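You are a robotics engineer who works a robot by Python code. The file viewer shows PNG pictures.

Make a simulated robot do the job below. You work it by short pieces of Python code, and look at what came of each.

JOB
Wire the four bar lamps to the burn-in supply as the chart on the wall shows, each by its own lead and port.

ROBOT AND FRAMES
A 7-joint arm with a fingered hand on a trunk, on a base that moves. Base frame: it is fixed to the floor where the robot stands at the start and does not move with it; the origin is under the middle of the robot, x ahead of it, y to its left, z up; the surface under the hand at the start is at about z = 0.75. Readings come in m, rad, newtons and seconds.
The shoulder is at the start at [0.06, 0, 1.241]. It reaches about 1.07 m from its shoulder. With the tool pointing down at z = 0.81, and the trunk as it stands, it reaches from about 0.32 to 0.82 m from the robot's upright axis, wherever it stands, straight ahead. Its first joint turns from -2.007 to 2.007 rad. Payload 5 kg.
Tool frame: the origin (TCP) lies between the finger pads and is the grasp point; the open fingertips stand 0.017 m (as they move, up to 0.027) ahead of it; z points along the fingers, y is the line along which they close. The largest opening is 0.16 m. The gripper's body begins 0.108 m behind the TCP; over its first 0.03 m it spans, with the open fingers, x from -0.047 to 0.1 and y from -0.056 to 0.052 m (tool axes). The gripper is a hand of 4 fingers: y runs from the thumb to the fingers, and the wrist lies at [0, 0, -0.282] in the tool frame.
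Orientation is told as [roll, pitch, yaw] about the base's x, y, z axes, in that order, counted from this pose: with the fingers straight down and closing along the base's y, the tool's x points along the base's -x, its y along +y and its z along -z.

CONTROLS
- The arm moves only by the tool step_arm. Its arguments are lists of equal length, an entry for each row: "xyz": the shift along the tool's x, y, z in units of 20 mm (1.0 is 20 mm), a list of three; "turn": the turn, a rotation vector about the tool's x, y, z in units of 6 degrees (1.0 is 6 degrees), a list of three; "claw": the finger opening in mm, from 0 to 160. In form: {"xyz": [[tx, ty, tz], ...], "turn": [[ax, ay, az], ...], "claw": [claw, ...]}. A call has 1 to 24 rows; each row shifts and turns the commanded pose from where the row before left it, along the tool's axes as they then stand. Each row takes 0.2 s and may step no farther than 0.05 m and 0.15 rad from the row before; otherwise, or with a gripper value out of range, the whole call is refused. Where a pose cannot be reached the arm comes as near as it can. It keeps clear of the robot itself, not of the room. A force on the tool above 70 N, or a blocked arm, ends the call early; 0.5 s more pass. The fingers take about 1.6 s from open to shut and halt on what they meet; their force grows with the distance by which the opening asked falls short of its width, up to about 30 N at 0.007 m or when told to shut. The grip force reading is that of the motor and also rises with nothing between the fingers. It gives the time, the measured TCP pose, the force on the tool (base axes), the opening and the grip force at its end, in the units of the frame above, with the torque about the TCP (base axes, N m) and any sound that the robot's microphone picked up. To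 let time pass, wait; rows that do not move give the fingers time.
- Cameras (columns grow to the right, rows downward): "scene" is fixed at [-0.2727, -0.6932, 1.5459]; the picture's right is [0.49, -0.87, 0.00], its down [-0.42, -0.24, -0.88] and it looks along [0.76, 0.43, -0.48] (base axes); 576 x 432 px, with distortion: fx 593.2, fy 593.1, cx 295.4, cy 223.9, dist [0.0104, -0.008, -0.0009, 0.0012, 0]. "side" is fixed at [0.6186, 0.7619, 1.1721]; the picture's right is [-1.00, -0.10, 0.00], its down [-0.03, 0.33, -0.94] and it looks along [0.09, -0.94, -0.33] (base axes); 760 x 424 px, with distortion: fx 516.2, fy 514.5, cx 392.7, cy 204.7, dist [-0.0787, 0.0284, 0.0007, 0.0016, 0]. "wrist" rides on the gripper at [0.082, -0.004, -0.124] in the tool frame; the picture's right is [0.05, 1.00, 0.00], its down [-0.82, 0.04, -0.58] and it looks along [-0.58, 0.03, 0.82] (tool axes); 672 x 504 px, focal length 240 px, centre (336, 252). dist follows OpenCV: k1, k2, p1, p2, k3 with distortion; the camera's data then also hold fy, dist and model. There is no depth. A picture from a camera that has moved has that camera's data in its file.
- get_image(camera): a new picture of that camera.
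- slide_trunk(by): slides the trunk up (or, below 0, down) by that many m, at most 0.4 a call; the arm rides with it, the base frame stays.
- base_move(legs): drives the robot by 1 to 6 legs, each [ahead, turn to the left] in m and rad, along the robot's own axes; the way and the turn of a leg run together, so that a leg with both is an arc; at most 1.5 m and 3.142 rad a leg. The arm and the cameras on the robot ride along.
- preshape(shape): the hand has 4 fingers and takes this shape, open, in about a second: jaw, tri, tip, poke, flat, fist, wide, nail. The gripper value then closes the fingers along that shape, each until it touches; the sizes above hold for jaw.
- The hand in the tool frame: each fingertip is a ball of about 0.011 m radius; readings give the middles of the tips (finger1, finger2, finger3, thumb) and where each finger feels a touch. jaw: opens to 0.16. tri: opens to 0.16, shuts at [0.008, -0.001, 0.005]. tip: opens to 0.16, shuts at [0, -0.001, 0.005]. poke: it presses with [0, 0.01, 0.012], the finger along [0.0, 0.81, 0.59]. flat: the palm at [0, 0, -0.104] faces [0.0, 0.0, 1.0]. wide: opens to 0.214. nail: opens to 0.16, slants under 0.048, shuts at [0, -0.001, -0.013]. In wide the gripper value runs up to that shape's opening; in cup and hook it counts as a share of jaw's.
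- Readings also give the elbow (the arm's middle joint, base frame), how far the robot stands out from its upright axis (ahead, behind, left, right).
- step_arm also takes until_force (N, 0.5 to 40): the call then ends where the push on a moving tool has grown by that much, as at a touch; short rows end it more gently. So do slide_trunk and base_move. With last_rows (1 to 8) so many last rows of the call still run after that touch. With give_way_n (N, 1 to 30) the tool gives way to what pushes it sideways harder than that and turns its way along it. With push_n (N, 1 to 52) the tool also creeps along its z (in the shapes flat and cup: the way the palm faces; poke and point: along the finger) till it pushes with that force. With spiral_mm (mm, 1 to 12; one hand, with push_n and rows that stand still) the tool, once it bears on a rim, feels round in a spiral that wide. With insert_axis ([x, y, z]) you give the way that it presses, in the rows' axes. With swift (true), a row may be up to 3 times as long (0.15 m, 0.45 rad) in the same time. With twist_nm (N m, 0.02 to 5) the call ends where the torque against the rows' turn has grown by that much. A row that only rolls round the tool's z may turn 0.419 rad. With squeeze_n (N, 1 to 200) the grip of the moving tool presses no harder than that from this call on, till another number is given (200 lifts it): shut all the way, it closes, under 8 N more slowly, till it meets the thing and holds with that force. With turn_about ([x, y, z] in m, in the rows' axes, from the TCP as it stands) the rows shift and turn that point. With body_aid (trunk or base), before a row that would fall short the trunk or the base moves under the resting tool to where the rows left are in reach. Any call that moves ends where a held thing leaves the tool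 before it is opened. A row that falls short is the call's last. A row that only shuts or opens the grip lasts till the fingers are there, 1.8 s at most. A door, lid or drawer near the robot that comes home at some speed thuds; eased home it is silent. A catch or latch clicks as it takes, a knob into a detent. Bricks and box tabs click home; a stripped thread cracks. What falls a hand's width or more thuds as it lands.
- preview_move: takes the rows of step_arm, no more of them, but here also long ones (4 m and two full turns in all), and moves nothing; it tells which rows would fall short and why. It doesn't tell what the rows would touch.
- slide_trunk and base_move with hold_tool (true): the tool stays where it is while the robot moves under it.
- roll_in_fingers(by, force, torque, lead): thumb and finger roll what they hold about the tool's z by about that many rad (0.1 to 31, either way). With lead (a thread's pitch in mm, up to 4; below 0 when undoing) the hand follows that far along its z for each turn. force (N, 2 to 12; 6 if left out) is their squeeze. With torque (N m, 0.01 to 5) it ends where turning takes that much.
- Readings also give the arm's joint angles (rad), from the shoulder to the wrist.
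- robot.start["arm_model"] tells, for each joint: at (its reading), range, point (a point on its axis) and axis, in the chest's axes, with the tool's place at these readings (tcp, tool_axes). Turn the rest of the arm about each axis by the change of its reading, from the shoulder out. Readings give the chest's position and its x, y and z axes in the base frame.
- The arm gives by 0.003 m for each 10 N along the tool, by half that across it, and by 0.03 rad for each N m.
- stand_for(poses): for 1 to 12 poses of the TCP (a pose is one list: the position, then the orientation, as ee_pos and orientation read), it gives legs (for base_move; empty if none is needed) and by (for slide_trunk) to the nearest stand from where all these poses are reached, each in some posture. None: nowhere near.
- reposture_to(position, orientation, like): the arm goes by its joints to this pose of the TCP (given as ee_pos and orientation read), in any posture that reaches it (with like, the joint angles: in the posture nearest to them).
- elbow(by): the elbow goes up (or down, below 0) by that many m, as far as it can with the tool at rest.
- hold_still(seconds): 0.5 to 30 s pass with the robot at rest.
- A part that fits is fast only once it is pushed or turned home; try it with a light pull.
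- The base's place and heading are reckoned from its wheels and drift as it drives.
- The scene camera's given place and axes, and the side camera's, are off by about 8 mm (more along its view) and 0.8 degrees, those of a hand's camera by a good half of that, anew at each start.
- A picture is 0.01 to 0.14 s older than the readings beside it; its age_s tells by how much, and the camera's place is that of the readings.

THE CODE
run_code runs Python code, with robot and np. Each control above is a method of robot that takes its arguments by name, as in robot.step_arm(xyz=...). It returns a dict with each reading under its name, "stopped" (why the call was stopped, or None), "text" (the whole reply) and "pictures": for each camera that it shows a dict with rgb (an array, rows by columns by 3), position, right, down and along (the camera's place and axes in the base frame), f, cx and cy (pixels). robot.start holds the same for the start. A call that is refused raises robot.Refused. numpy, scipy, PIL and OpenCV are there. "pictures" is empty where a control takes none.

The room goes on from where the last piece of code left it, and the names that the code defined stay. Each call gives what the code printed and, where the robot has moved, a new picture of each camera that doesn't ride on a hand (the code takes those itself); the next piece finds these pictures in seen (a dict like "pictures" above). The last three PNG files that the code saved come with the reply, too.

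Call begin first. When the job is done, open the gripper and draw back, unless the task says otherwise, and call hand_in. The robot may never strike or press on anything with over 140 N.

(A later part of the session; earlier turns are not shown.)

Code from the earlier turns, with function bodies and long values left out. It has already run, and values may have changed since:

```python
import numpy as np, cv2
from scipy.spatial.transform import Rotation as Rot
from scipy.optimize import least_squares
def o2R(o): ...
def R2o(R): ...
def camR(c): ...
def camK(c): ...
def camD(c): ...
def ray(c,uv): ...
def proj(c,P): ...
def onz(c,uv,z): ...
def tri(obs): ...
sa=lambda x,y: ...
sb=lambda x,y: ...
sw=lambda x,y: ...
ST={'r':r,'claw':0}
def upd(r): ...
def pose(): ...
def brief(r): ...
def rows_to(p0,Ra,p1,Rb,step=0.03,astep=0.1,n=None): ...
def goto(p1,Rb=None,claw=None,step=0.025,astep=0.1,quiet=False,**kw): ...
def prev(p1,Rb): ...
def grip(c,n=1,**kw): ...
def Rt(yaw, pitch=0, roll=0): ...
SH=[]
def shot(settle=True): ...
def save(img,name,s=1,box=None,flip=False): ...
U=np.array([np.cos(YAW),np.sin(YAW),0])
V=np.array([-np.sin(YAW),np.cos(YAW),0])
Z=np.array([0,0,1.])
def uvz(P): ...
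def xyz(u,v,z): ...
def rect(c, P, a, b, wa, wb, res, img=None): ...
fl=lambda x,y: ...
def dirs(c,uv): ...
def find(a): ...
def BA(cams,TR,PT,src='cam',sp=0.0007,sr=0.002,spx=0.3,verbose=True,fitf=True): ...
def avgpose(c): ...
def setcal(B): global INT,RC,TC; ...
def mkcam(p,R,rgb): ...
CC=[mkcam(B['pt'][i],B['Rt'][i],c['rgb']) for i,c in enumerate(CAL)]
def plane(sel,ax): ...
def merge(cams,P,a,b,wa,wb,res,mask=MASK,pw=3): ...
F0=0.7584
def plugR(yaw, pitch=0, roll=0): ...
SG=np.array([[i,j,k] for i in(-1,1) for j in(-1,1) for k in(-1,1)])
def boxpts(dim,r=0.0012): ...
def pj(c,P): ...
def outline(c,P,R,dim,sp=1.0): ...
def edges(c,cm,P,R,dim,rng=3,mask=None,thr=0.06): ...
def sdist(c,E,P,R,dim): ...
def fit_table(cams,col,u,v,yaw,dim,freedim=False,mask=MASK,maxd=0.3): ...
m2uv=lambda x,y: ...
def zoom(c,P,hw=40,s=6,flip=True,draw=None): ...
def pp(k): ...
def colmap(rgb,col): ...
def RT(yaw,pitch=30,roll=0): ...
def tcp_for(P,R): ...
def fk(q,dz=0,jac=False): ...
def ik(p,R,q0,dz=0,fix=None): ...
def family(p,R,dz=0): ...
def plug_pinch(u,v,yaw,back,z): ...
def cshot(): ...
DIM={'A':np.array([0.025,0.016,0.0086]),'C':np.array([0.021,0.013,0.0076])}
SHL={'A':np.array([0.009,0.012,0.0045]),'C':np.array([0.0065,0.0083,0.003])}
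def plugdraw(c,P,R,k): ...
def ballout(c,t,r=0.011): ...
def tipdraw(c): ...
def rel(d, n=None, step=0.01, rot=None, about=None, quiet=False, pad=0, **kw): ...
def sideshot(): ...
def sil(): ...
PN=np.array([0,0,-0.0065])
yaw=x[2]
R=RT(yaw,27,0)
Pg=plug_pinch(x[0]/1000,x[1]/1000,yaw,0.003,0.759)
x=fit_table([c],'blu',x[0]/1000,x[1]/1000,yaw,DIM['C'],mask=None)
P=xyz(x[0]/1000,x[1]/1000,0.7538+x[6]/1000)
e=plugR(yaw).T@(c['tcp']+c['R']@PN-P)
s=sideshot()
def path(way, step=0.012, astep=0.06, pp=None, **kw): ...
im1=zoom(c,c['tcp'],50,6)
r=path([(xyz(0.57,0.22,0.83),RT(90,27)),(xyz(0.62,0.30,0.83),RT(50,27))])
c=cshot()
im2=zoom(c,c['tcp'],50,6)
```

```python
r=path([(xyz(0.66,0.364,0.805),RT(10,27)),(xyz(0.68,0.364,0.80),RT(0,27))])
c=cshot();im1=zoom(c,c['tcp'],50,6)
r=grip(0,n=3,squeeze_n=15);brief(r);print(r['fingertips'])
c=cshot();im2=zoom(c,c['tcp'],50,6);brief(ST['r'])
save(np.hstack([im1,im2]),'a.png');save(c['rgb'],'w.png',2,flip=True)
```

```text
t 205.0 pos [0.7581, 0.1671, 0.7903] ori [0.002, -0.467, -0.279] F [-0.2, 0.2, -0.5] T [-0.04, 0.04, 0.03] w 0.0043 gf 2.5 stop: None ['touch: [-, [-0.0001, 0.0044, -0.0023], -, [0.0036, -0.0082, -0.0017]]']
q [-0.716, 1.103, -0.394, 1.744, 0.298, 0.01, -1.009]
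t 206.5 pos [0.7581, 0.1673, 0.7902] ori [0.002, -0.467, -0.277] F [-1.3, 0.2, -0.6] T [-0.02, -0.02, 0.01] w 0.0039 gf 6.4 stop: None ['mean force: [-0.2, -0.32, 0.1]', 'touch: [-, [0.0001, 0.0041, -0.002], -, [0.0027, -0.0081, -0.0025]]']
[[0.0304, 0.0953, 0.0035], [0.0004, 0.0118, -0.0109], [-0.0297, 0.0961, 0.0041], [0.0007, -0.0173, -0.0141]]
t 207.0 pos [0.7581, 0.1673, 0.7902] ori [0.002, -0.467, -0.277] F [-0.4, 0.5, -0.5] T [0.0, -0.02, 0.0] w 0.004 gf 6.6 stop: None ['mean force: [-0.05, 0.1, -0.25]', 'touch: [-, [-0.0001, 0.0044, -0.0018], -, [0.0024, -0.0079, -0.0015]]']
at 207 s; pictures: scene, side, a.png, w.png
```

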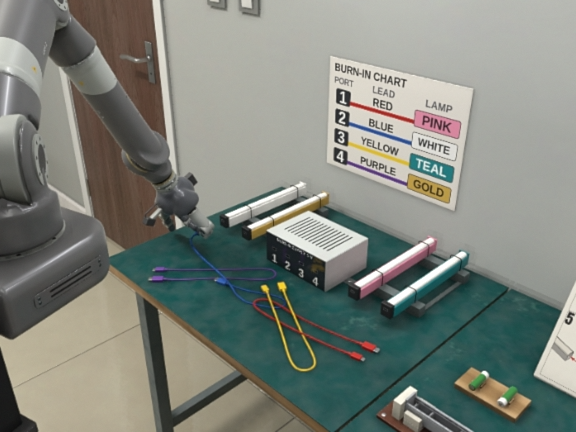

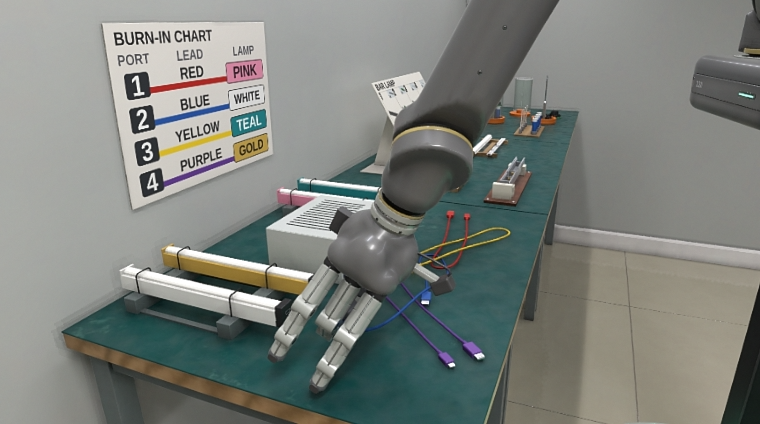

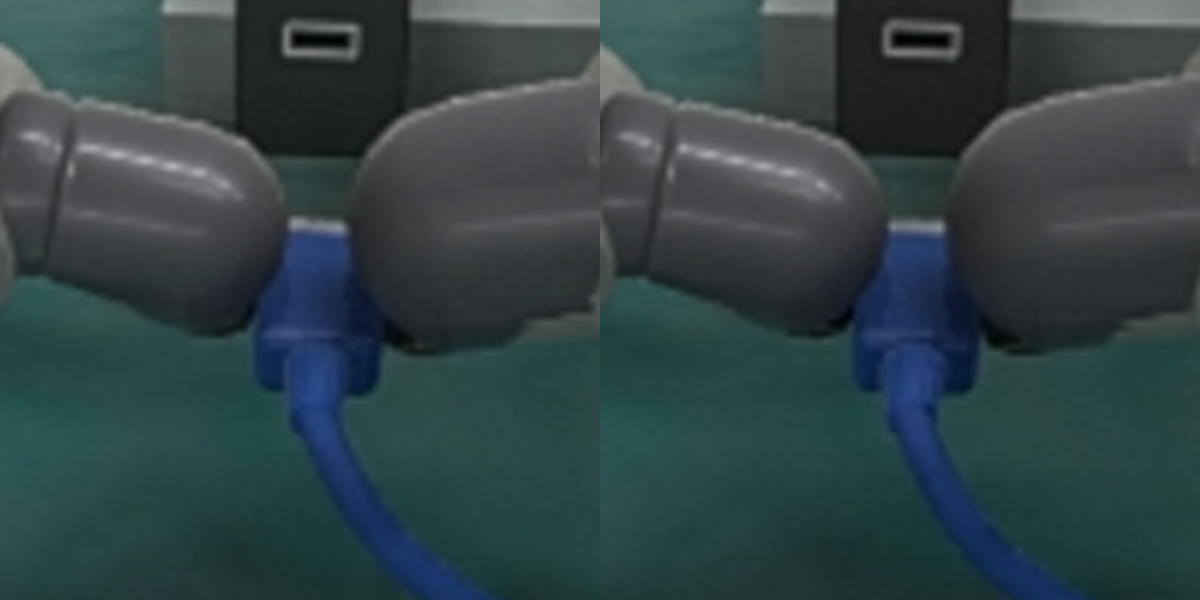

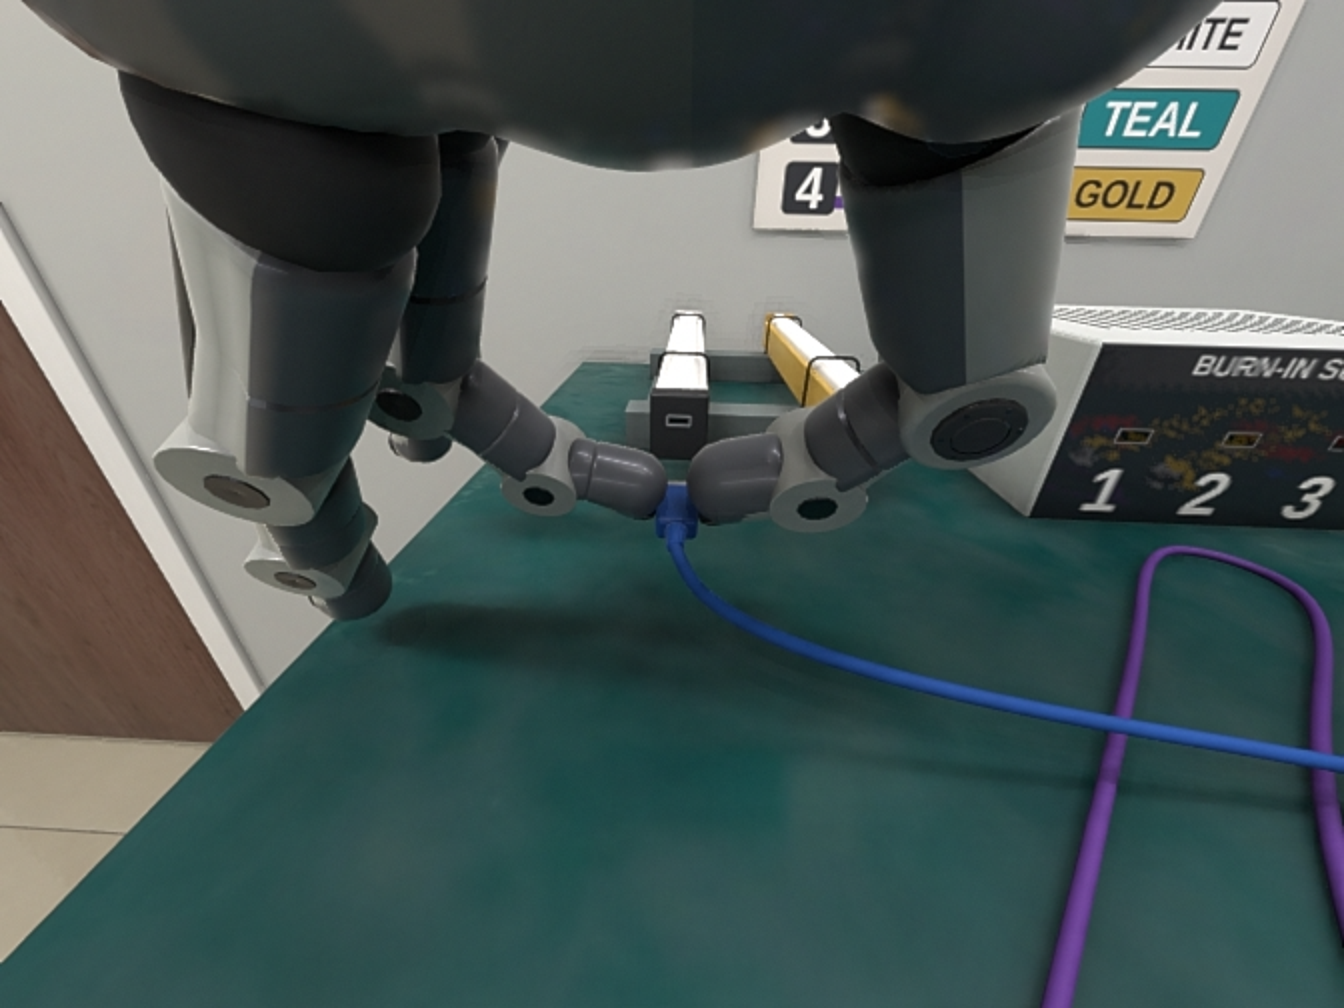

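```python
RES=0.0002
def ptemplate(k,blur=0.0005):
    w,h,t=(0.0156,0.0082,0.0013) if k=='A' else (0.0118,0.0064,0.0013)
    a=np.arange(-55,56)*RES;b=np.arange(-35,36)*RES
    bx=lambda w,h:np.clip((w/2-abs(a))/RES+.5,0,1)[None]*np.clip((h/2-abs(b))/RES+.5,0,1)[:,None]
    T=bx(w,h)-1.3*bx(w-2*t,h-2*t)
    return cv2.GaussianBlur(T.astype('f4'),(0,0),blur/RES)
def findport(c,P,k,rng=0.004):
    T=ptemplate(k);im=rect(c,P,-V,-Z,0.0221+2*rng,0.0141+2*rng,RES).astype('f4').min(2)
    m=cv2.matchTemplate(im,T,cv2.TM_CCOEFF_NORMED);j,i=np.unravel_index(m.argmax(),m.shape)
    if not(0<i<m.shape[1]-1 and 0<j<m.shape[0]-1): return P,0
    di=0.5*(m[j,i-1]-m[j,i+1])/(m[j,i-1]-2*m[j,i]+m[j,i+1]);dj=0.5*(m[j-1,i]-m[j+1,i])/(m[j-1,i]-2*m[j,i]+m[j+1,i])
    return P-V*(i+di-(m.shape[1]-1)/2)*RES-Z*(j+dj-(m.shape[0]-1)/2)*RES,m.max()
PORT={}
for nm,v in dict(p1=0.1635,p2=0.1175,p3=0.0715,p4=0.0256,white=0.364,gold=0.274,pink=-0.0856,teal=-0.176).items():
    P=xyz(F0,v,0.795);obs=[]
    for cc in CC:
        if (P-cc['position'])@cc['along']<0.05: continue
        q,s=findport(cc,P,'A' if nm[0]=='p' and len(nm)==2 else 'C')
        if s>0.68: obs.append((cc,pj(cc,q)[0]))
    P,e=tri(obs);PORT[nm]=P;print(nm,uvz(P),len(obs),np.abs(e).max())
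def wire(c,P,R,k):
    out=[]
    for cen,dim,colr in ((P,DIM[k],(255,255,255)),(P+R[:,0]*(DIM[k][0]+SHL[k][0])/2,SHL[k],(0,255,0))):
        q=pj(c,cen+(SG*dim/2)@R.T)
        for idx in ([1,3,7,5],[0,1,3,2]): out.append((q[idx],colr,True))
    return out
cb=c
ct=[d for d in SH if True]
def recam(i): c=SH[i];p,R=avgpose(c);d=mkcam(p,R,c['rgb']);d['tips']=c['tips'];d['id']=i;return d
print(c['id'])
ca=recam(c['id']-7)
x=fit_table([ca],'blu',0.5520,0.1655,113,DIM['C'],mask=None);P=xyz(x[0]/1000,x[1]/1000,0.7538+x[6]/1000)
Pt=ca['R'].T@(P-ca['tcp']);Rl=ca['R'].T@plugR(113);print(Pt)
save(np.hstack([zoom(ca,ca['tcp'],25,14,draw=wire(ca,P,plugR(113),'C')),zoom(c,c['tcp'],25,14,draw=wire(c,c['tcp']+c['R']@Pt,c['R']@Rl,'C'))]),'a.png')
```

```text
p1 [0.7581 0.1636 0.7955] 16 0.4
p2 [0.758  0.1176 0.7954] 14 0.7
p3 [0.7581 0.0716 0.7954] 12 0.7
p4 [0.758  0.0257 0.7953] 12 0.5
white [0.7587 0.3643 0.7958] 7 0.3
gold [0.7584 0.2744 0.7957] 7 0.2
pink [ 0.7576 -0.0854  0.7951] 8 0.3
teal [ 0.7573 -0.1753  0.7952] 5 0.1
35
blu [551.8123 164.5697 113.7081  21.0002  12.9982   7.6007  -0.8862] views 1 med 0.19
[-0.0002 -0.0002 -0.0022]
at 207 s; pictures: a.png
```

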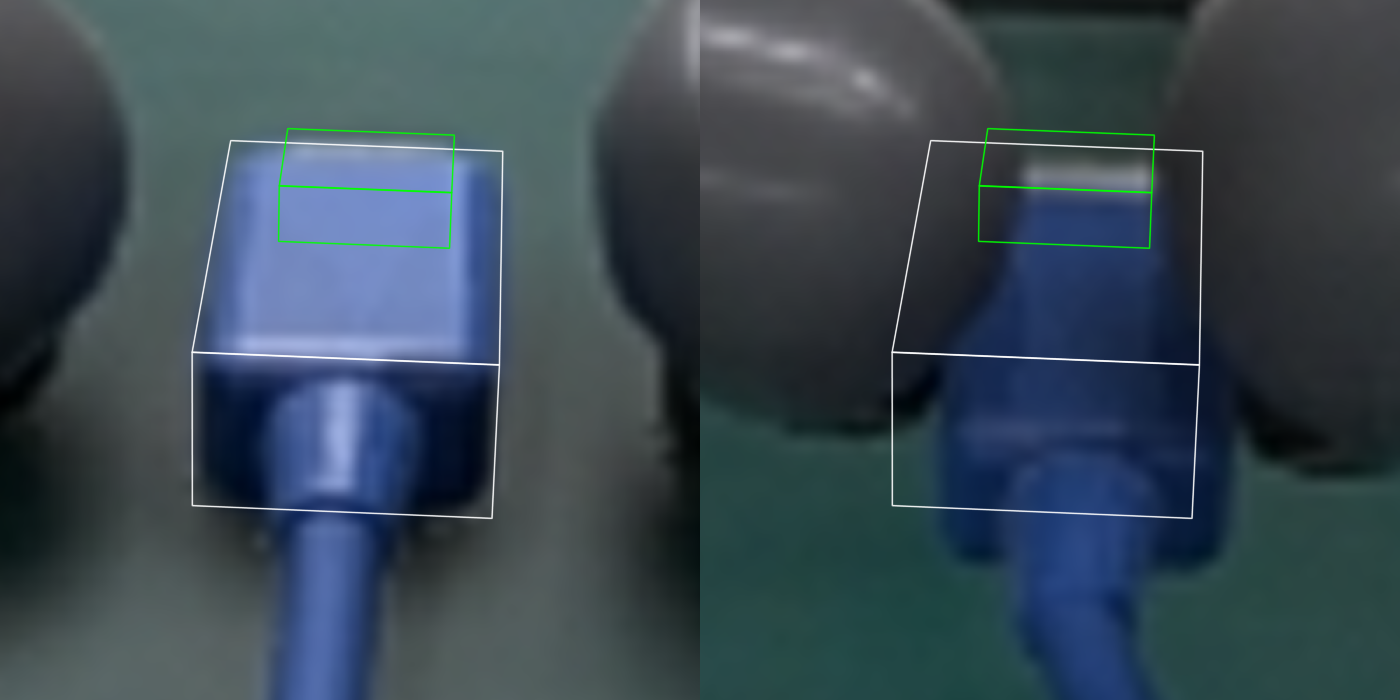

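```python
def unzoom(c,P,hw,s,xy,flip=True):
    u0=pj(c,P)[0];xy=np.array(xy,float);return u0+(-1 if flip else 1)*(xy-hw*s)/s
def fitpts(c,Pt,Rl,mod,obs,sig=(0.001,0.01,0.01),sa=(3,15,10)):
    def g(x): return Pt+Rl@x[:3],Rl@Rot.from_rotvec(x[3:]).as_matrix()
    def f(x):
        P,R=g(x);q=pj(c,c['tcp']+(P+np.array(mod)@R.T)@c['R'].T)
        return np.r_[((q-obs)/0.3).ravel(),x[:3]/sig,x[3:]/np.radians(sa)]
    s=least_squares(f,np.zeros(6),x_scale=[1e-3]*3+[1e-2]*3);print('d',s.x[:3]*1000,np.degrees(s.x[3:]),'res',s.fun[:2*len(obs)].round(1));return g(s.x)
L,Wd,H=DIM['C']
obs=np.array([unzoom(c,c['tcp'],25,14,p) for p in [(390,157),(233,438),(540,451)]])
HP,HR=fitpts(c,Pt,Rl,[[L/2+0.0065,0,0.0015],[-L/2,Wd/2,H/2],[-L/2,-Wd/2,H/2]],obs)
def tipoff(k): return np.array([DIM[k][0]/2+SHL[k][0],0,0])
def hand_for(port,gap,k,dv=0,dz=0,yaw=0,pitch=0):
    R=plugR(yaw-0.15,pitch)@HR.T;tip=PORT[port]-U*gap+V*dv+Z*dz
    return tip-R@(HP+HR@tipoff(k)),R
def status(c,port,k,show=True):
    q,s=findport(c,PORT[port],k)
    if s<0.55: q=PORT[port]
    tip=c['tcp']+c['R']@(HP+HR@tipoff(k));e=uvz(tip-q);Rw=plugR(-0.15).T@c['R']@HR
    print('port score %.2f off'%s,uvz(q-PORT[port])*1000,'tip-port mm',e*1000,'yaw,pitch(down+),roll',Rot.from_matrix(Rw).as_euler('ZYX',degrees=True).round(1))
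    return e,Rw,q
p1,R=hand_for('white',0.02,'C');r=goto(p1,R,step=0.01,astep=0.03)
c=cshot();e,Rw,q=status(c,'white','C')
r=rel(xyz(-0.008-e[0],-e[1],-e[2]),step=0.005)
c=cshot();e,Rw,q=status(c,'white','C')
def portdraw(c,q,k):
    w,h=SHL[k][1:]/2;return [(pj(c,q+np.array([a*w*V+b*h*Z for a,b in((1,1),(1,-1),(-1,-1),(-1,1))])),(255,0,0),True)]
save(np.hstack([zoom(c,c['tcp'],30,12),zoom(c,c['tcp'],30,12,draw=wire(c,c['tcp']+c['R']@HP,c['R']@HR,'C')+portdraw(c,q,'C'))]),'a.png')
```

```text
d [-0.1881 -1.4952 -2.8102] [ 0.9654 -5.5486  1.7189] res [-0.  -0.  -0.3 -0.1  0.3  0.1]
t 208.4 pos [0.7917, 0.1568, 0.7972] ori [-0.018, -0.369, -0.298] F [-0.1, -0.3, -0.8] T [-0.01, 0.0, 0.03] w 0.004 gf 6.6 stop: None ['touch: [-, [0.0003, 0.0052, -0.0019], -, [0.0026, -0.0087, -0.0026]]']
port score 0.09 off [0. 0. 0.] tip-port mm [-22.5909  -1.436    0.5374] yaw,pitch(down+),roll [-0.   0.1  0.2]
t 209.9 pos [0.807, 0.1543, 0.797] ori [-0.018, -0.369, -0.298] F [-0.2, -0.4, -0.9] T [0.01, -0.03, -0.01] w 0.004 gf 6.3 stop: None ['touch: [-, [-0.0002, 0.0056, -0.0021], -, [0.0023, -0.0078, -0.0027]]']
port score 0.22 off [0. 0. 0.] tip-port mm [-7.1514  0.1396 -0.1568] yaw,pitch(down+),roll [-0.1  0.1  0.2]
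at 210 s; pictures: scene, side, a.png
```

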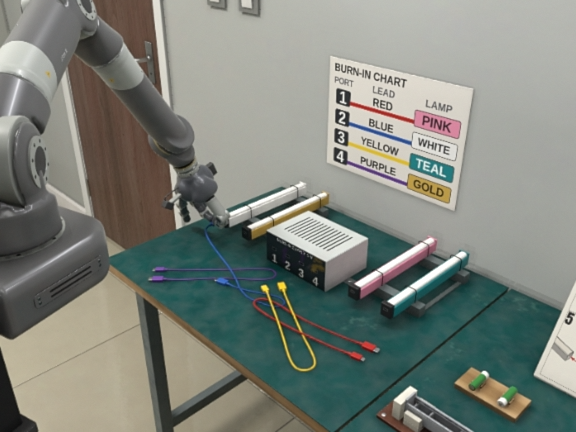

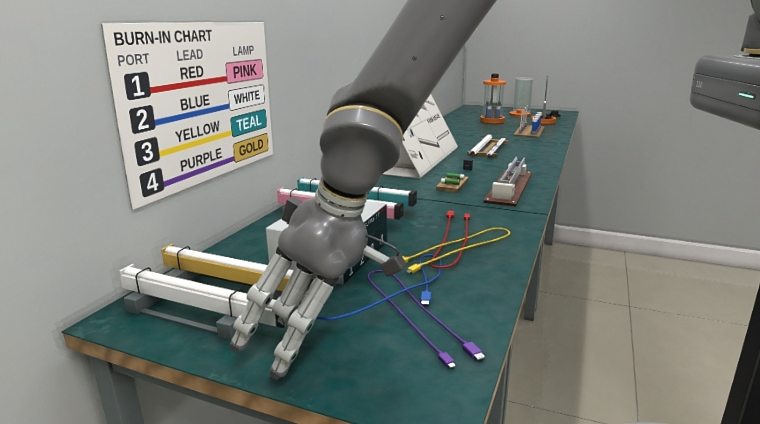

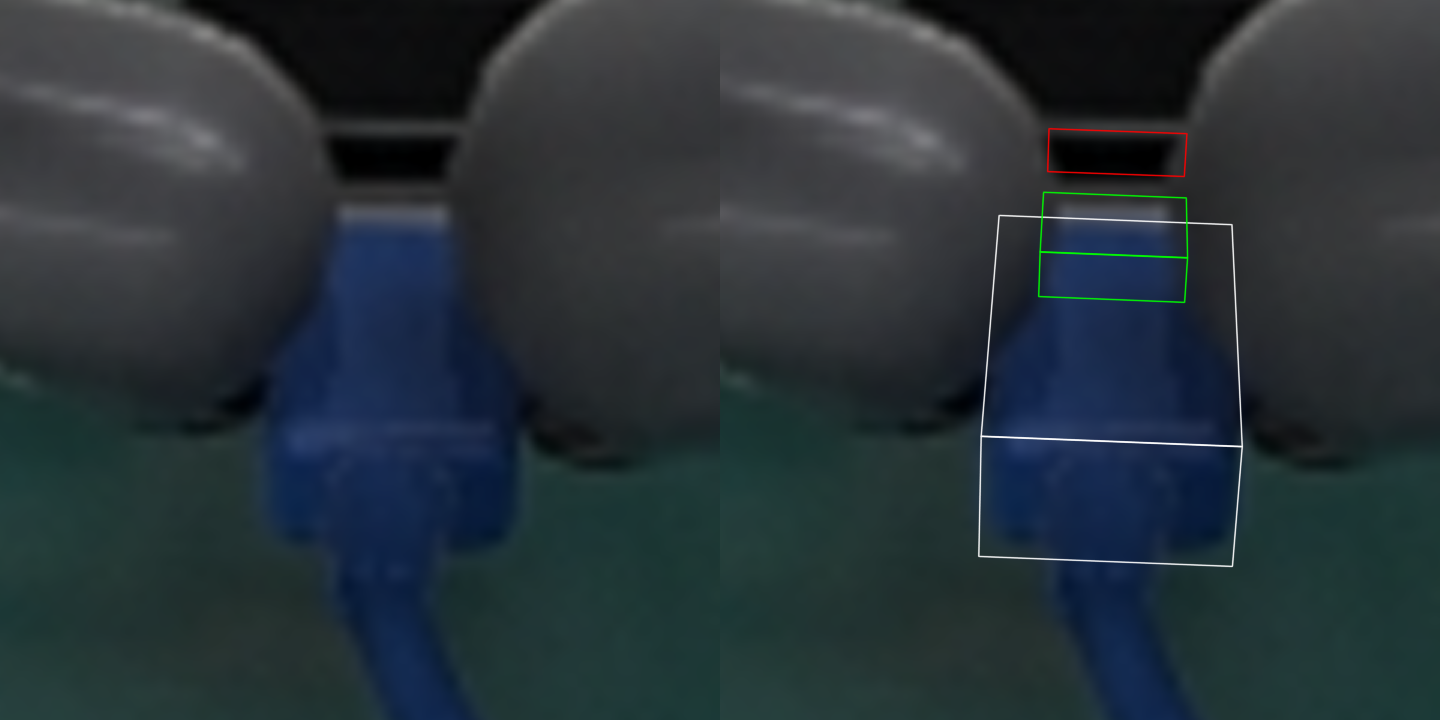

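```python
MAP=[]
def addpatch(nm,P,a,b,w,h,res,pw=4):
    im=merge(CC,P,a,b,w,h,res,pw=pw).astype('f4').min(2);MAP.append((nm,P,a,b,w,h,res,im))
for i in range(4):
    v=uvz(PORT['p%d'%(i+1)])[1];addpatch('d%d'%(i+1),xyz(0.7581,v,0.769),-V,-Z,0.024,0.028,0.0003);addpatch('p%d'%(i+1),xyz(0.7581,v,0.7954),-V,-Z,0.021,0.013,0.0002)
for v in (0.141,0.117,0.093,0.069,0.047): addpatch('t',xyz(0.7581,v,0.8265),-V,-Z,0.022,0.013,0.00025)
for k in ('white','gold','pink','teal'): addpatch(k,PORT[k],-V,-Z,0.018,0.013,0.0002)
for v in (0.22,0.15,0.08,0.01,-0.05):
    for z in (0.88,0.93,0.98): addpatch('ch',xyz(1.0949+0.0024*(v-0.134),v,z),-V,-Z,0.06,0.05,0.0007)
for v in (0.14,0.094,0.048): addpatch('vent',xyz(0.788,v,0.8342),-V,-U,0.04,0.024,0.0003)
MAP=[m for m in MAP if m[-1].std()>12]
def peak(m):
    j,i=np.unravel_index(m.argmax(),m.shape)
    if not(0<i<m.shape[1]-1 and 0<j<m.shape[0]-1): return 0,0,0
    di=0.5*(m[j,i-1]-m[j,i+1])/(m[j,i-1]-2*m[j,i]+m[j,i+1]);dj=0.5*(m[j-1,i]-m[j+1,i])/(m[j-1,i]-2*m[j,i]+m[j+1,i])
    return i+di-(m.shape[1]-1)/2,j+dj-(m.shape[0]-1)/2,m.max()
def localize(c,sp=0.0007,sr=0.0015,pad=14,verbose=True):
    O=[];PS=[];nms=[];W=[]
    for nm,P,a,b,w,h,res,T in MAP:
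        d=P-c['position']
        if d@c['along']<0.05: continue
        cosi=abs(d@np.cross(a,b))/np.linalg.norm(d)
        if cosi<0.25: continue
        im=rect(c,P,a,b,w+2*pad*res,h+2*pad*res,res).astype('f4').min(2)
        i,j,s=peak(cv2.matchTemplate(im,T,cv2.TM_CCOEFF_NORMED))
        if s>0.8: O.append(pj(c,P+(a*i+b*j)*res)[0]);PS.append(P);nms.append(nm)
    if len(O)<1:
        if verbose: print('loc: none')
        return c
    g=lambda x:mkcam(c['tcp']+x[:3],Rot.from_rotvec(x[3:]).as_matrix()@c['R'],c['rgb'])
    s=least_squares(lambda x:np.r_[((pj(g(x),np.array(PS))-O)/0.2).ravel(),x[:3]/sp,x[3:]/sr],np.zeros(6),loss='soft_l1',x_scale=1e-3)
    d=g(s.x);d['tips']=c.get('tips');d['id']=c.get('id')
    if verbose: print('loc',nms,'shift uvz',(uvz(s.x[:3])*1000).round(2),'rms px',(np.sqrt((s.fun[:-6]**2).mean())*0.2).round(2))
    return d
c2=localize(c)
def lampv(c,k):
    P=PORT[k]+U*0.025+Z*0.0125;im=rect(c,P,-V,-U,0.04,0.04,0.0001);return im
im=lampv(c2,'white');im[:,200]=(255,0,0);im[:,70]=(0,255,0);im[:,330]=(0,255,0)
ref=lampv(CC[12],'white');ref[:,200]=(255,0,0);ref[:,70]=(0,255,0);ref[:,330]=(0,255,0)
save(np.hstack([im,ref]),'a.png',2);e,Rw,q=status(c2,'white','C')
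```

```text
loc ['d1', 'd2', 'gold', 'ch', 'ch', 'ch', 'ch', 'ch'] shift uvz [-0.52  0.33  0.77] rms px 0.13
port score 0.22 off [0. 0. 0.] tip-port mm [-7.6727  0.4678  0.6372] yaw,pitch(down+),roll [-0.   0.   0.2]
at 210 s; pictures: a.png
```

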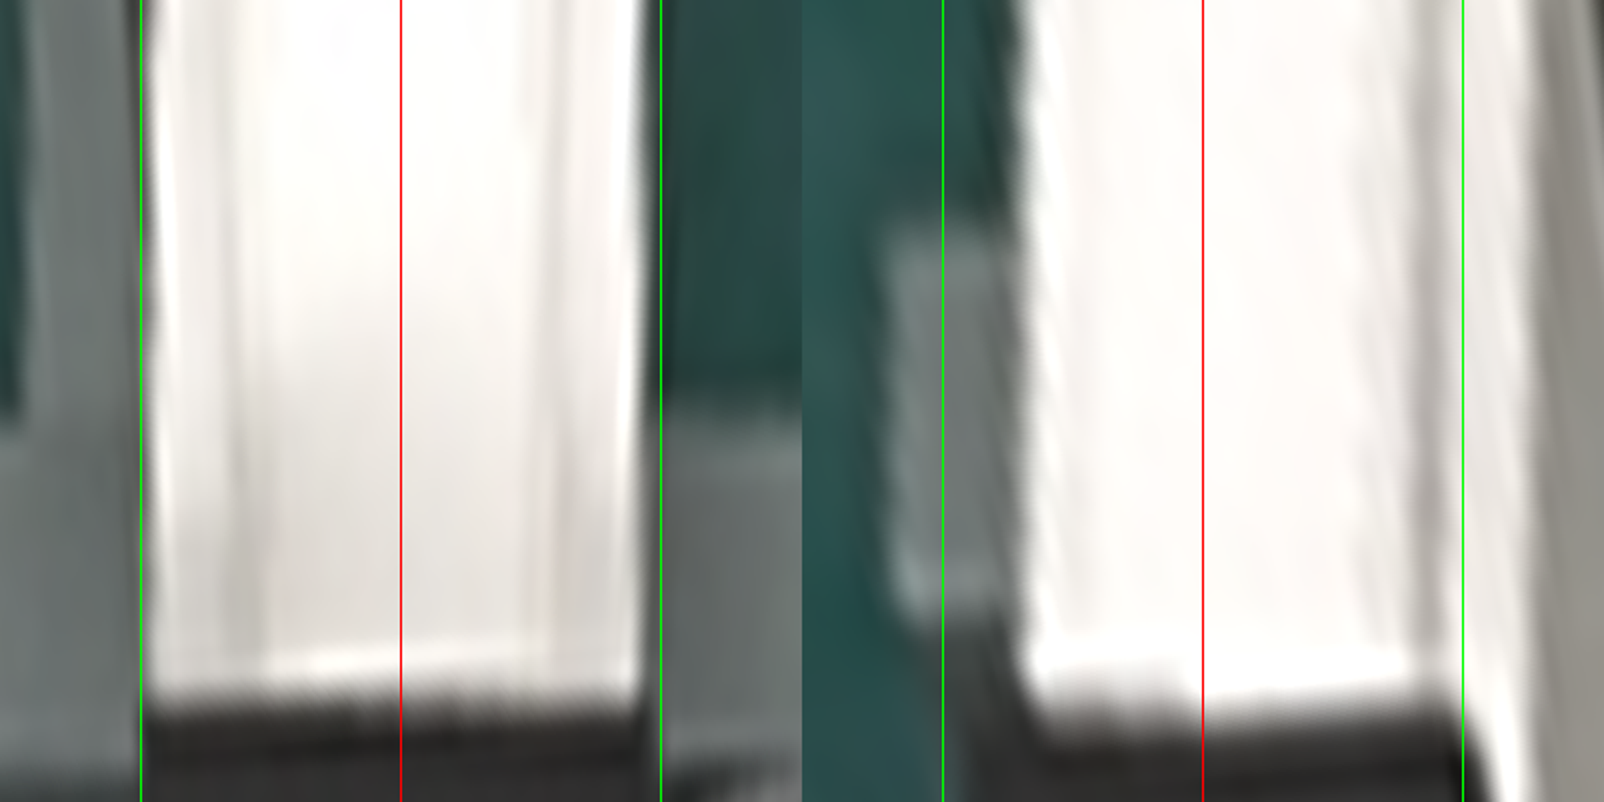

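```python
def look(port,k,hw=30,s=10,loc=True):
    c=cshot()
    if loc: c=localize(c,verbose=False)
    e,Rw,q=status(c,port,k);print('   meanF',[l for l in ST['r']['text'].split('\n') if 'mean force' in l or 'touch' in l],ST['r']['grip_width'],ST['r']['gripper_force'])
    return c,e,zoom(c,c['tcp'],hw,s,draw=wire(c,c['tcp']+c['R']@HP,c['R']@HR,k)[::2]+portdraw(c,q,k))
r=rel(xyz(0.005,-0.0003,-0.0003),n=3)
c,e,im1=look('white','C')
r=rel(xyz(0.006,0,0),n=12,until_force=2)
c,e,im2=look('white','C')
save(np.hstack([im1,im2]),'a.png')
```

```text
t 211.4 pos [0.8123, 0.153, 0.7963] ori [-0.018, -0.369, -0.298] F [0.0, 0.2, 0.2] T [-0.01, 0.0, 0.0] w 0.004 gf 6.7 stop: None ['touch: [-, [0.0004, 0.0054, -0.0021], -, [0.0021, -0.0076, -0.0018]]']
port score 0.11 off [0. 0. 0.] tip-port mm [-2.3669  0.5305  0.4118] yaw,pitch(down+),roll [-0.1  0.   0.2]
   meanF ['mean force: [-0.07, -0.17, 0.15]', 'touch: [-, [-0.0001, 0.0042, -0.002], -, [0.0022, -0.0079, -0.0019]]'] 0.004 7.0
t 214.5 pos [0.8143, 0.1529, 0.7973] ori [-0.017, -0.373, -0.298] F [-0.7, -1.4, -0.2] T [0.01, -0.01, -0.02] w 0.0035 gf 8.3 stop: stopped in row 10: the force on the tool changed by as much as was asked; the commanded pose now lies on the row's line, as far along as the tool got ['touch: [-, [0.0006, 0.0045, -0.002], -, [0.003, -0.0094, -0.0022]]', "stopped in row 10: the force on the tool changed by as much as was asked; the commanded pose now lies on the row's line, as far along as the tool got"]
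port score 0.00 off [0. 0. 0.] tip-port mm [0.5971 0.346  0.8287] yaw,pitch(down+),roll [-0.1  0.1  0.1]
   meanF ['mean force: [-0.88, -0.81, -0.04]', 'touch: [-, [0.001, 0.0042, -0.0022], -, [0.0033, -0.0088, -0.0026]]'] 0.0037 6.9
at 215 s; pictures: scene, side, a.png
```

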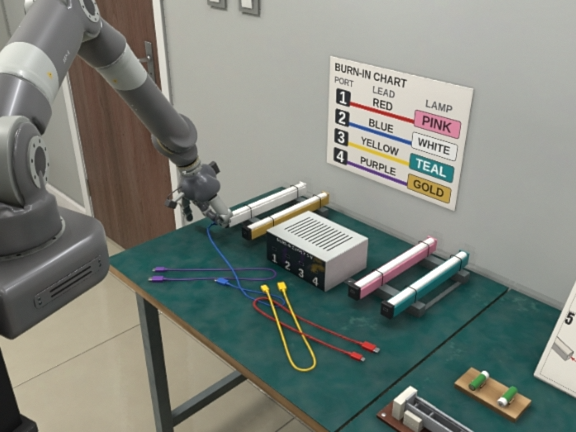

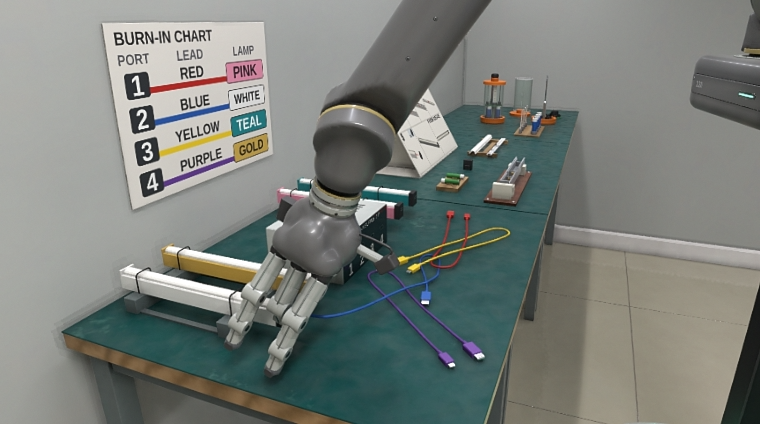

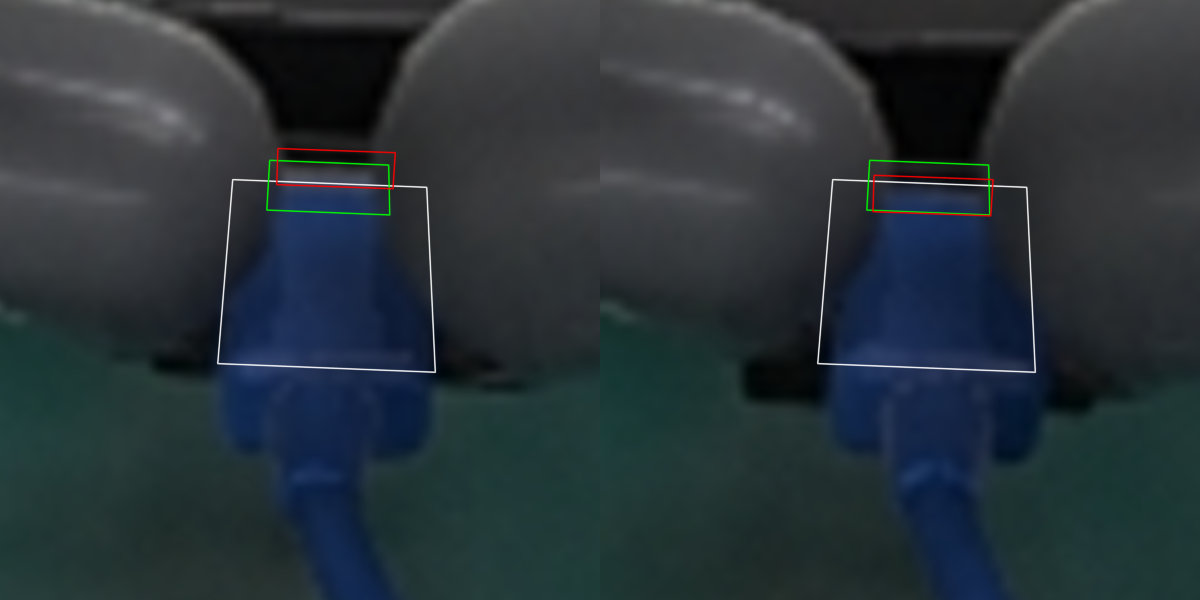

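```python
r=rel(xyz(0.0,-0.0006,-0.0004),n=2)
r=rel(xyz(0.003,0,0),n=6,until_force=4)
c,e,im1=look('white','C')
save(np.hstack([im1,zoom(c,c['tcp'],30,10)]),'a.png')
```

```text
t 215.4 pos [0.8143, 0.1529, 0.7973] ori [-0.017, -0.373, -0.298] F [-0.5, -0.8, 0.7] T [-0.02, 0.01, 0.01] w 0.0037 gf 6.8 stop: None ['touch: [-, [0.0007, 0.0037, -0.0019], -, [0.0033, -0.0091, -0.0012]]']
t 217.3 pos [0.8156, 0.1524, 0.798] ori [-0.016, -0.371, -0.3] F [-1.8, 0.7, -0.2] T [-0.01, 0.02, 0.0] w 0.0031 gf 15.3 stop: stopped in row 6: the force on the tool changed by as much as was asked; the commanded pose now lies on the row's line, as far along as the tool got ['touch: [-, [0.0006, 0.0043, -0.0022], -, [0.0022, -0.0088, -0.0014]]', "stopped in row 6: the force on the tool changed by as much as was asked; the commanded pose now lies on the row's line, as far along as the tool got"]
port score 0.00 off [0. 0. 0.] tip-port mm [ 1.4635 -0.4413  1.8537] yaw,pitch(down+),roll [-0.1  0.1  0.2]
   meanF ['mean force: [-1.51, 1.22, 0.46]', 'touch: [-, [-0.0002, 0.0055, -0.0016], -, [0.0021, -0.0087, -0.0014]]'] 0.0032 10.6
at 218 s; pictures: scene, side, a.png
```

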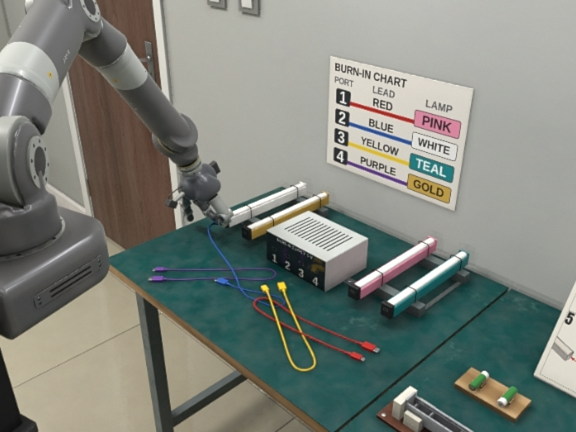

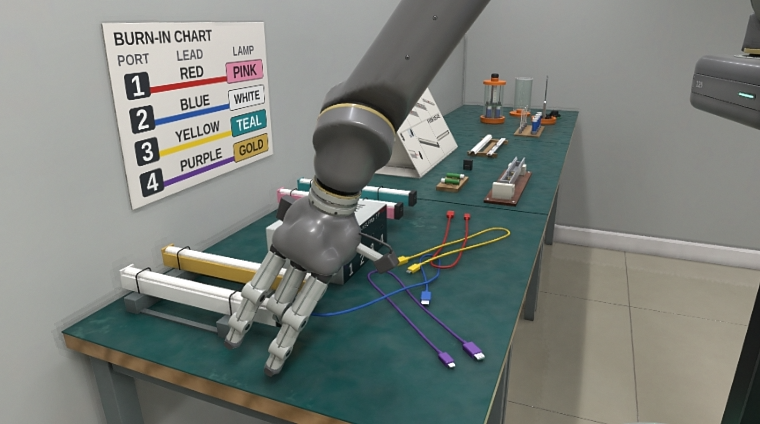

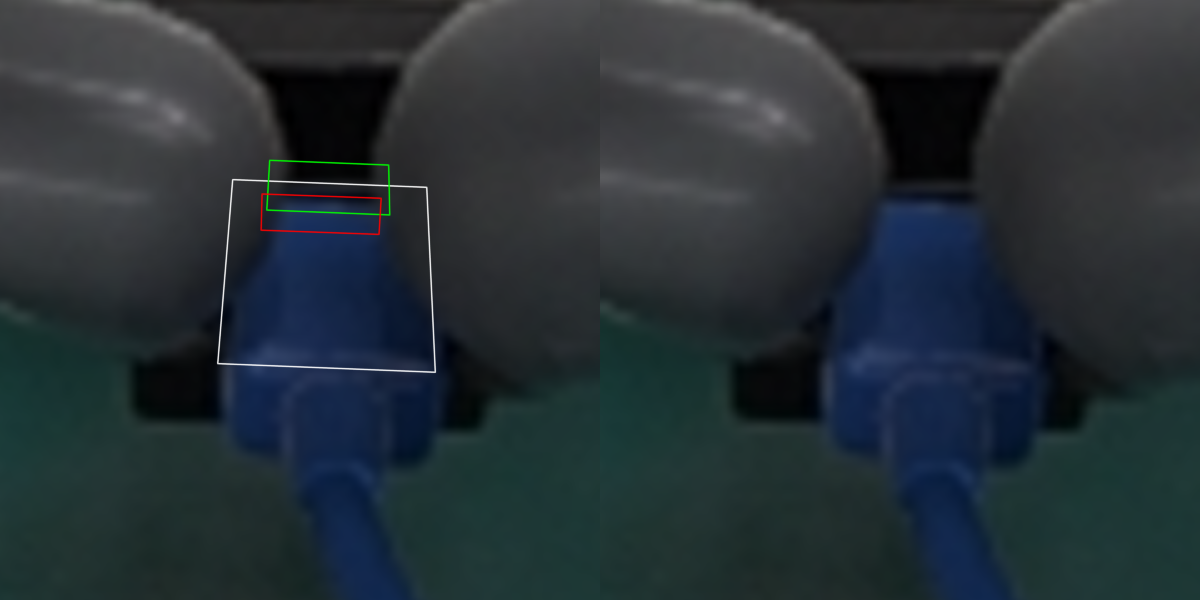

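```python
r=rel(xyz(0.0,0.0004,-0.0017),n=3)
c,e,im1=look('white','C')
r=rel(xyz(0.004,0,-0.001),n=8,until_force=7)
c,e,im2=look('white','C')
save(np.hstack([im1,im2]),'a.png')
```

```text
t 218.8 pos [0.8167, 0.1516, 0.7973] ori [-0.015, -0.375, -0.298] F [-2.0, 0.6, 2.7] T [-0.05, -0.04, -0.02] w 0.0032 gf 14.8 stop: None ['touch: [-, [-0.0011, 0.005, -0.0024], -, [0.0006, -0.0076, -0.0011]]']
port score 0.00 off [0. 0. 0.] tip-port mm [ 1.429  -0.4126  0.7801] yaw,pitch(down+),roll [-0.1 -0.   0.1]
   meanF ['mean force: [-1.59, 0.46, 2.95]', 'touch: [-, [-0.0016, 0.0047, -0.0017], -, [0.0016, -0.0082, -0.0011]]'] 0.0032 15.4
t 221.2 pos [0.8199, 0.151, 0.7937] ori [-0.017, -0.369, -0.3] F [-4.2, 3.1, 1.4] T [-0.02, 0.0, 0.03] w 0.0031 gf 15.4 stop: None ['touch: [-, [0.0005, 0.0053, -0.0022], -, [0.0039, -0.0071, -0.0009]]']
port score 0.00 off [0. 0. 0.] tip-port mm [ 4.9747 -0.2114 -1.4585] yaw,pitch(down+),roll [-0.1  0.2  0.1]
   meanF ['mean force: [-3.55, 2.25, 0.71]', 'touch: [-, [0.0009, 0.0054, -0.0014], -, [0.0048, -0.008, -0.001]]'] 0.0026 15.3
at 222 s; pictures: scene, side, a.png
```

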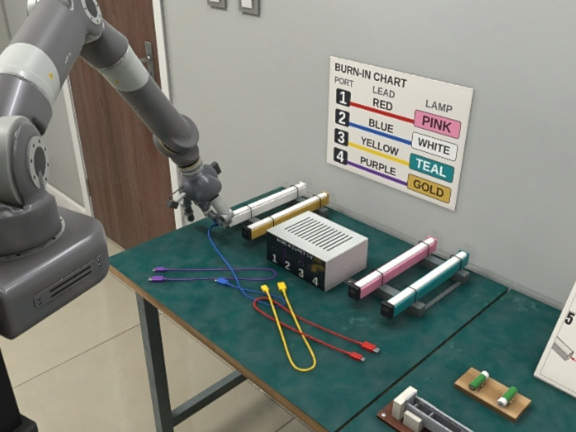

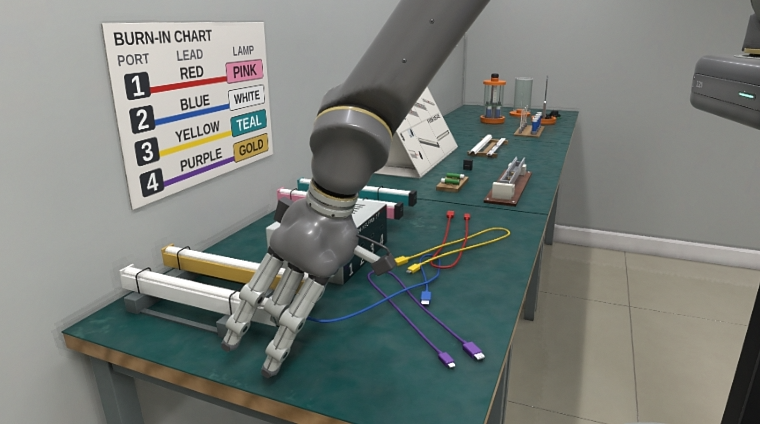

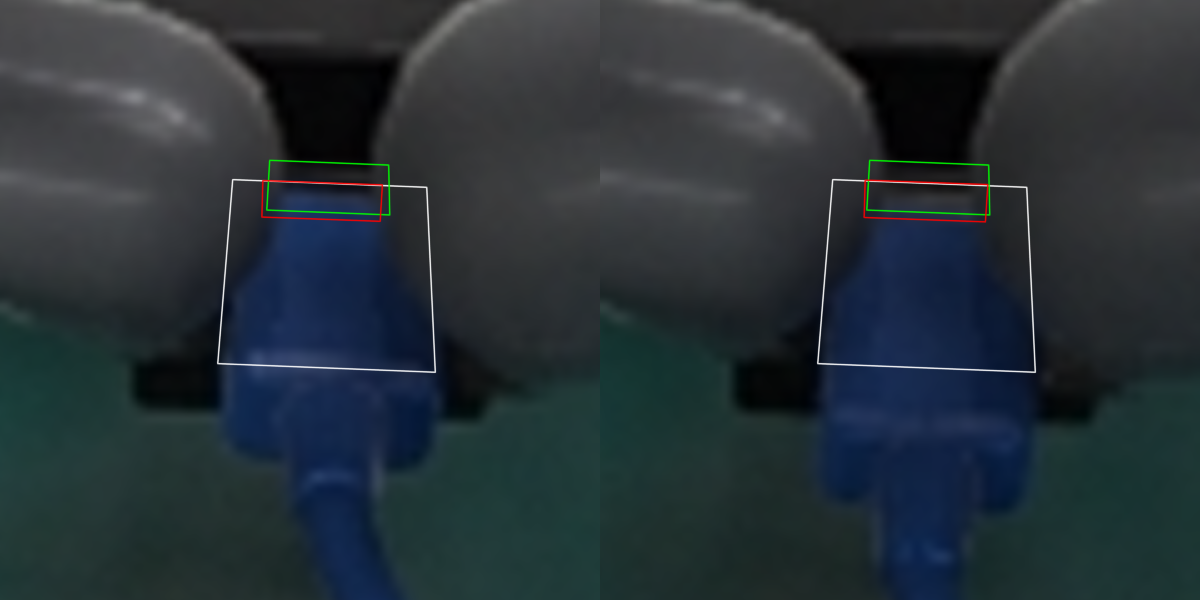

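```python
r=rel(xyz(-0.002,0.0005,0.001),n=3)
c,e,im1=look('white','C')
r=rel(xyz(-0.012,0,0),n=8)
c,e,im2=look('white','C')
save(np.hstack([im1,im2,zoom(c,c['tcp'],30,10)]),'a.png')
```

```text
t 222.7 pos [0.8188, 0.1514, 0.7958] ori [-0.015, -0.369, -0.299] F [0.8, 1.2, -1.3] T [0.0, 0.04, 0.02] w 0.0028 gf 6.6 stop: None ['touch: [-, [0.0006, 0.0053, -0.0012], -, [0.0039, -0.008, -0.0009]]']
port score 0.00 off [0. 0. 0.] tip-port mm [ 4.3053 -0.4542 -0.3119] yaw,pitch(down+),roll [-0.   0.1  0.2]
   meanF ['mean force: [1.37, 1.12, -0.66]', 'touch: [-, [0.0002, 0.0066, -0.0016], -, [0.0036, -0.0066, -0.0019]]'] 0.0033 6.6
t 225.0 pos [0.8094, 0.155, 0.7935] ori [-0.016, -0.372, -0.302] F [0.0, -0.8, 0.1] T [-0.01, -0.02, 0.03] w 0.0037 gf 7.1 stop: None ['touch: [-, [0.0015, 0.0064, -0.0017], -, [0.0028, -0.0067, -0.0025]]']
port score 0.00 off [0. 0. 0.] tip-port mm [-6.1917  0.5686 -1.5523] yaw,pitch(down+),roll [-0.1  0.1  0.2]
   meanF ['mean force: [0.17, -0.18, -0.11]', 'touch: [-, [0.0023, 0.0062, -0.0013], -, [0.003, -0.0076, -0.0017]]'] 0.0037 6.8
at 226 s; pictures: scene, side, a.png
```

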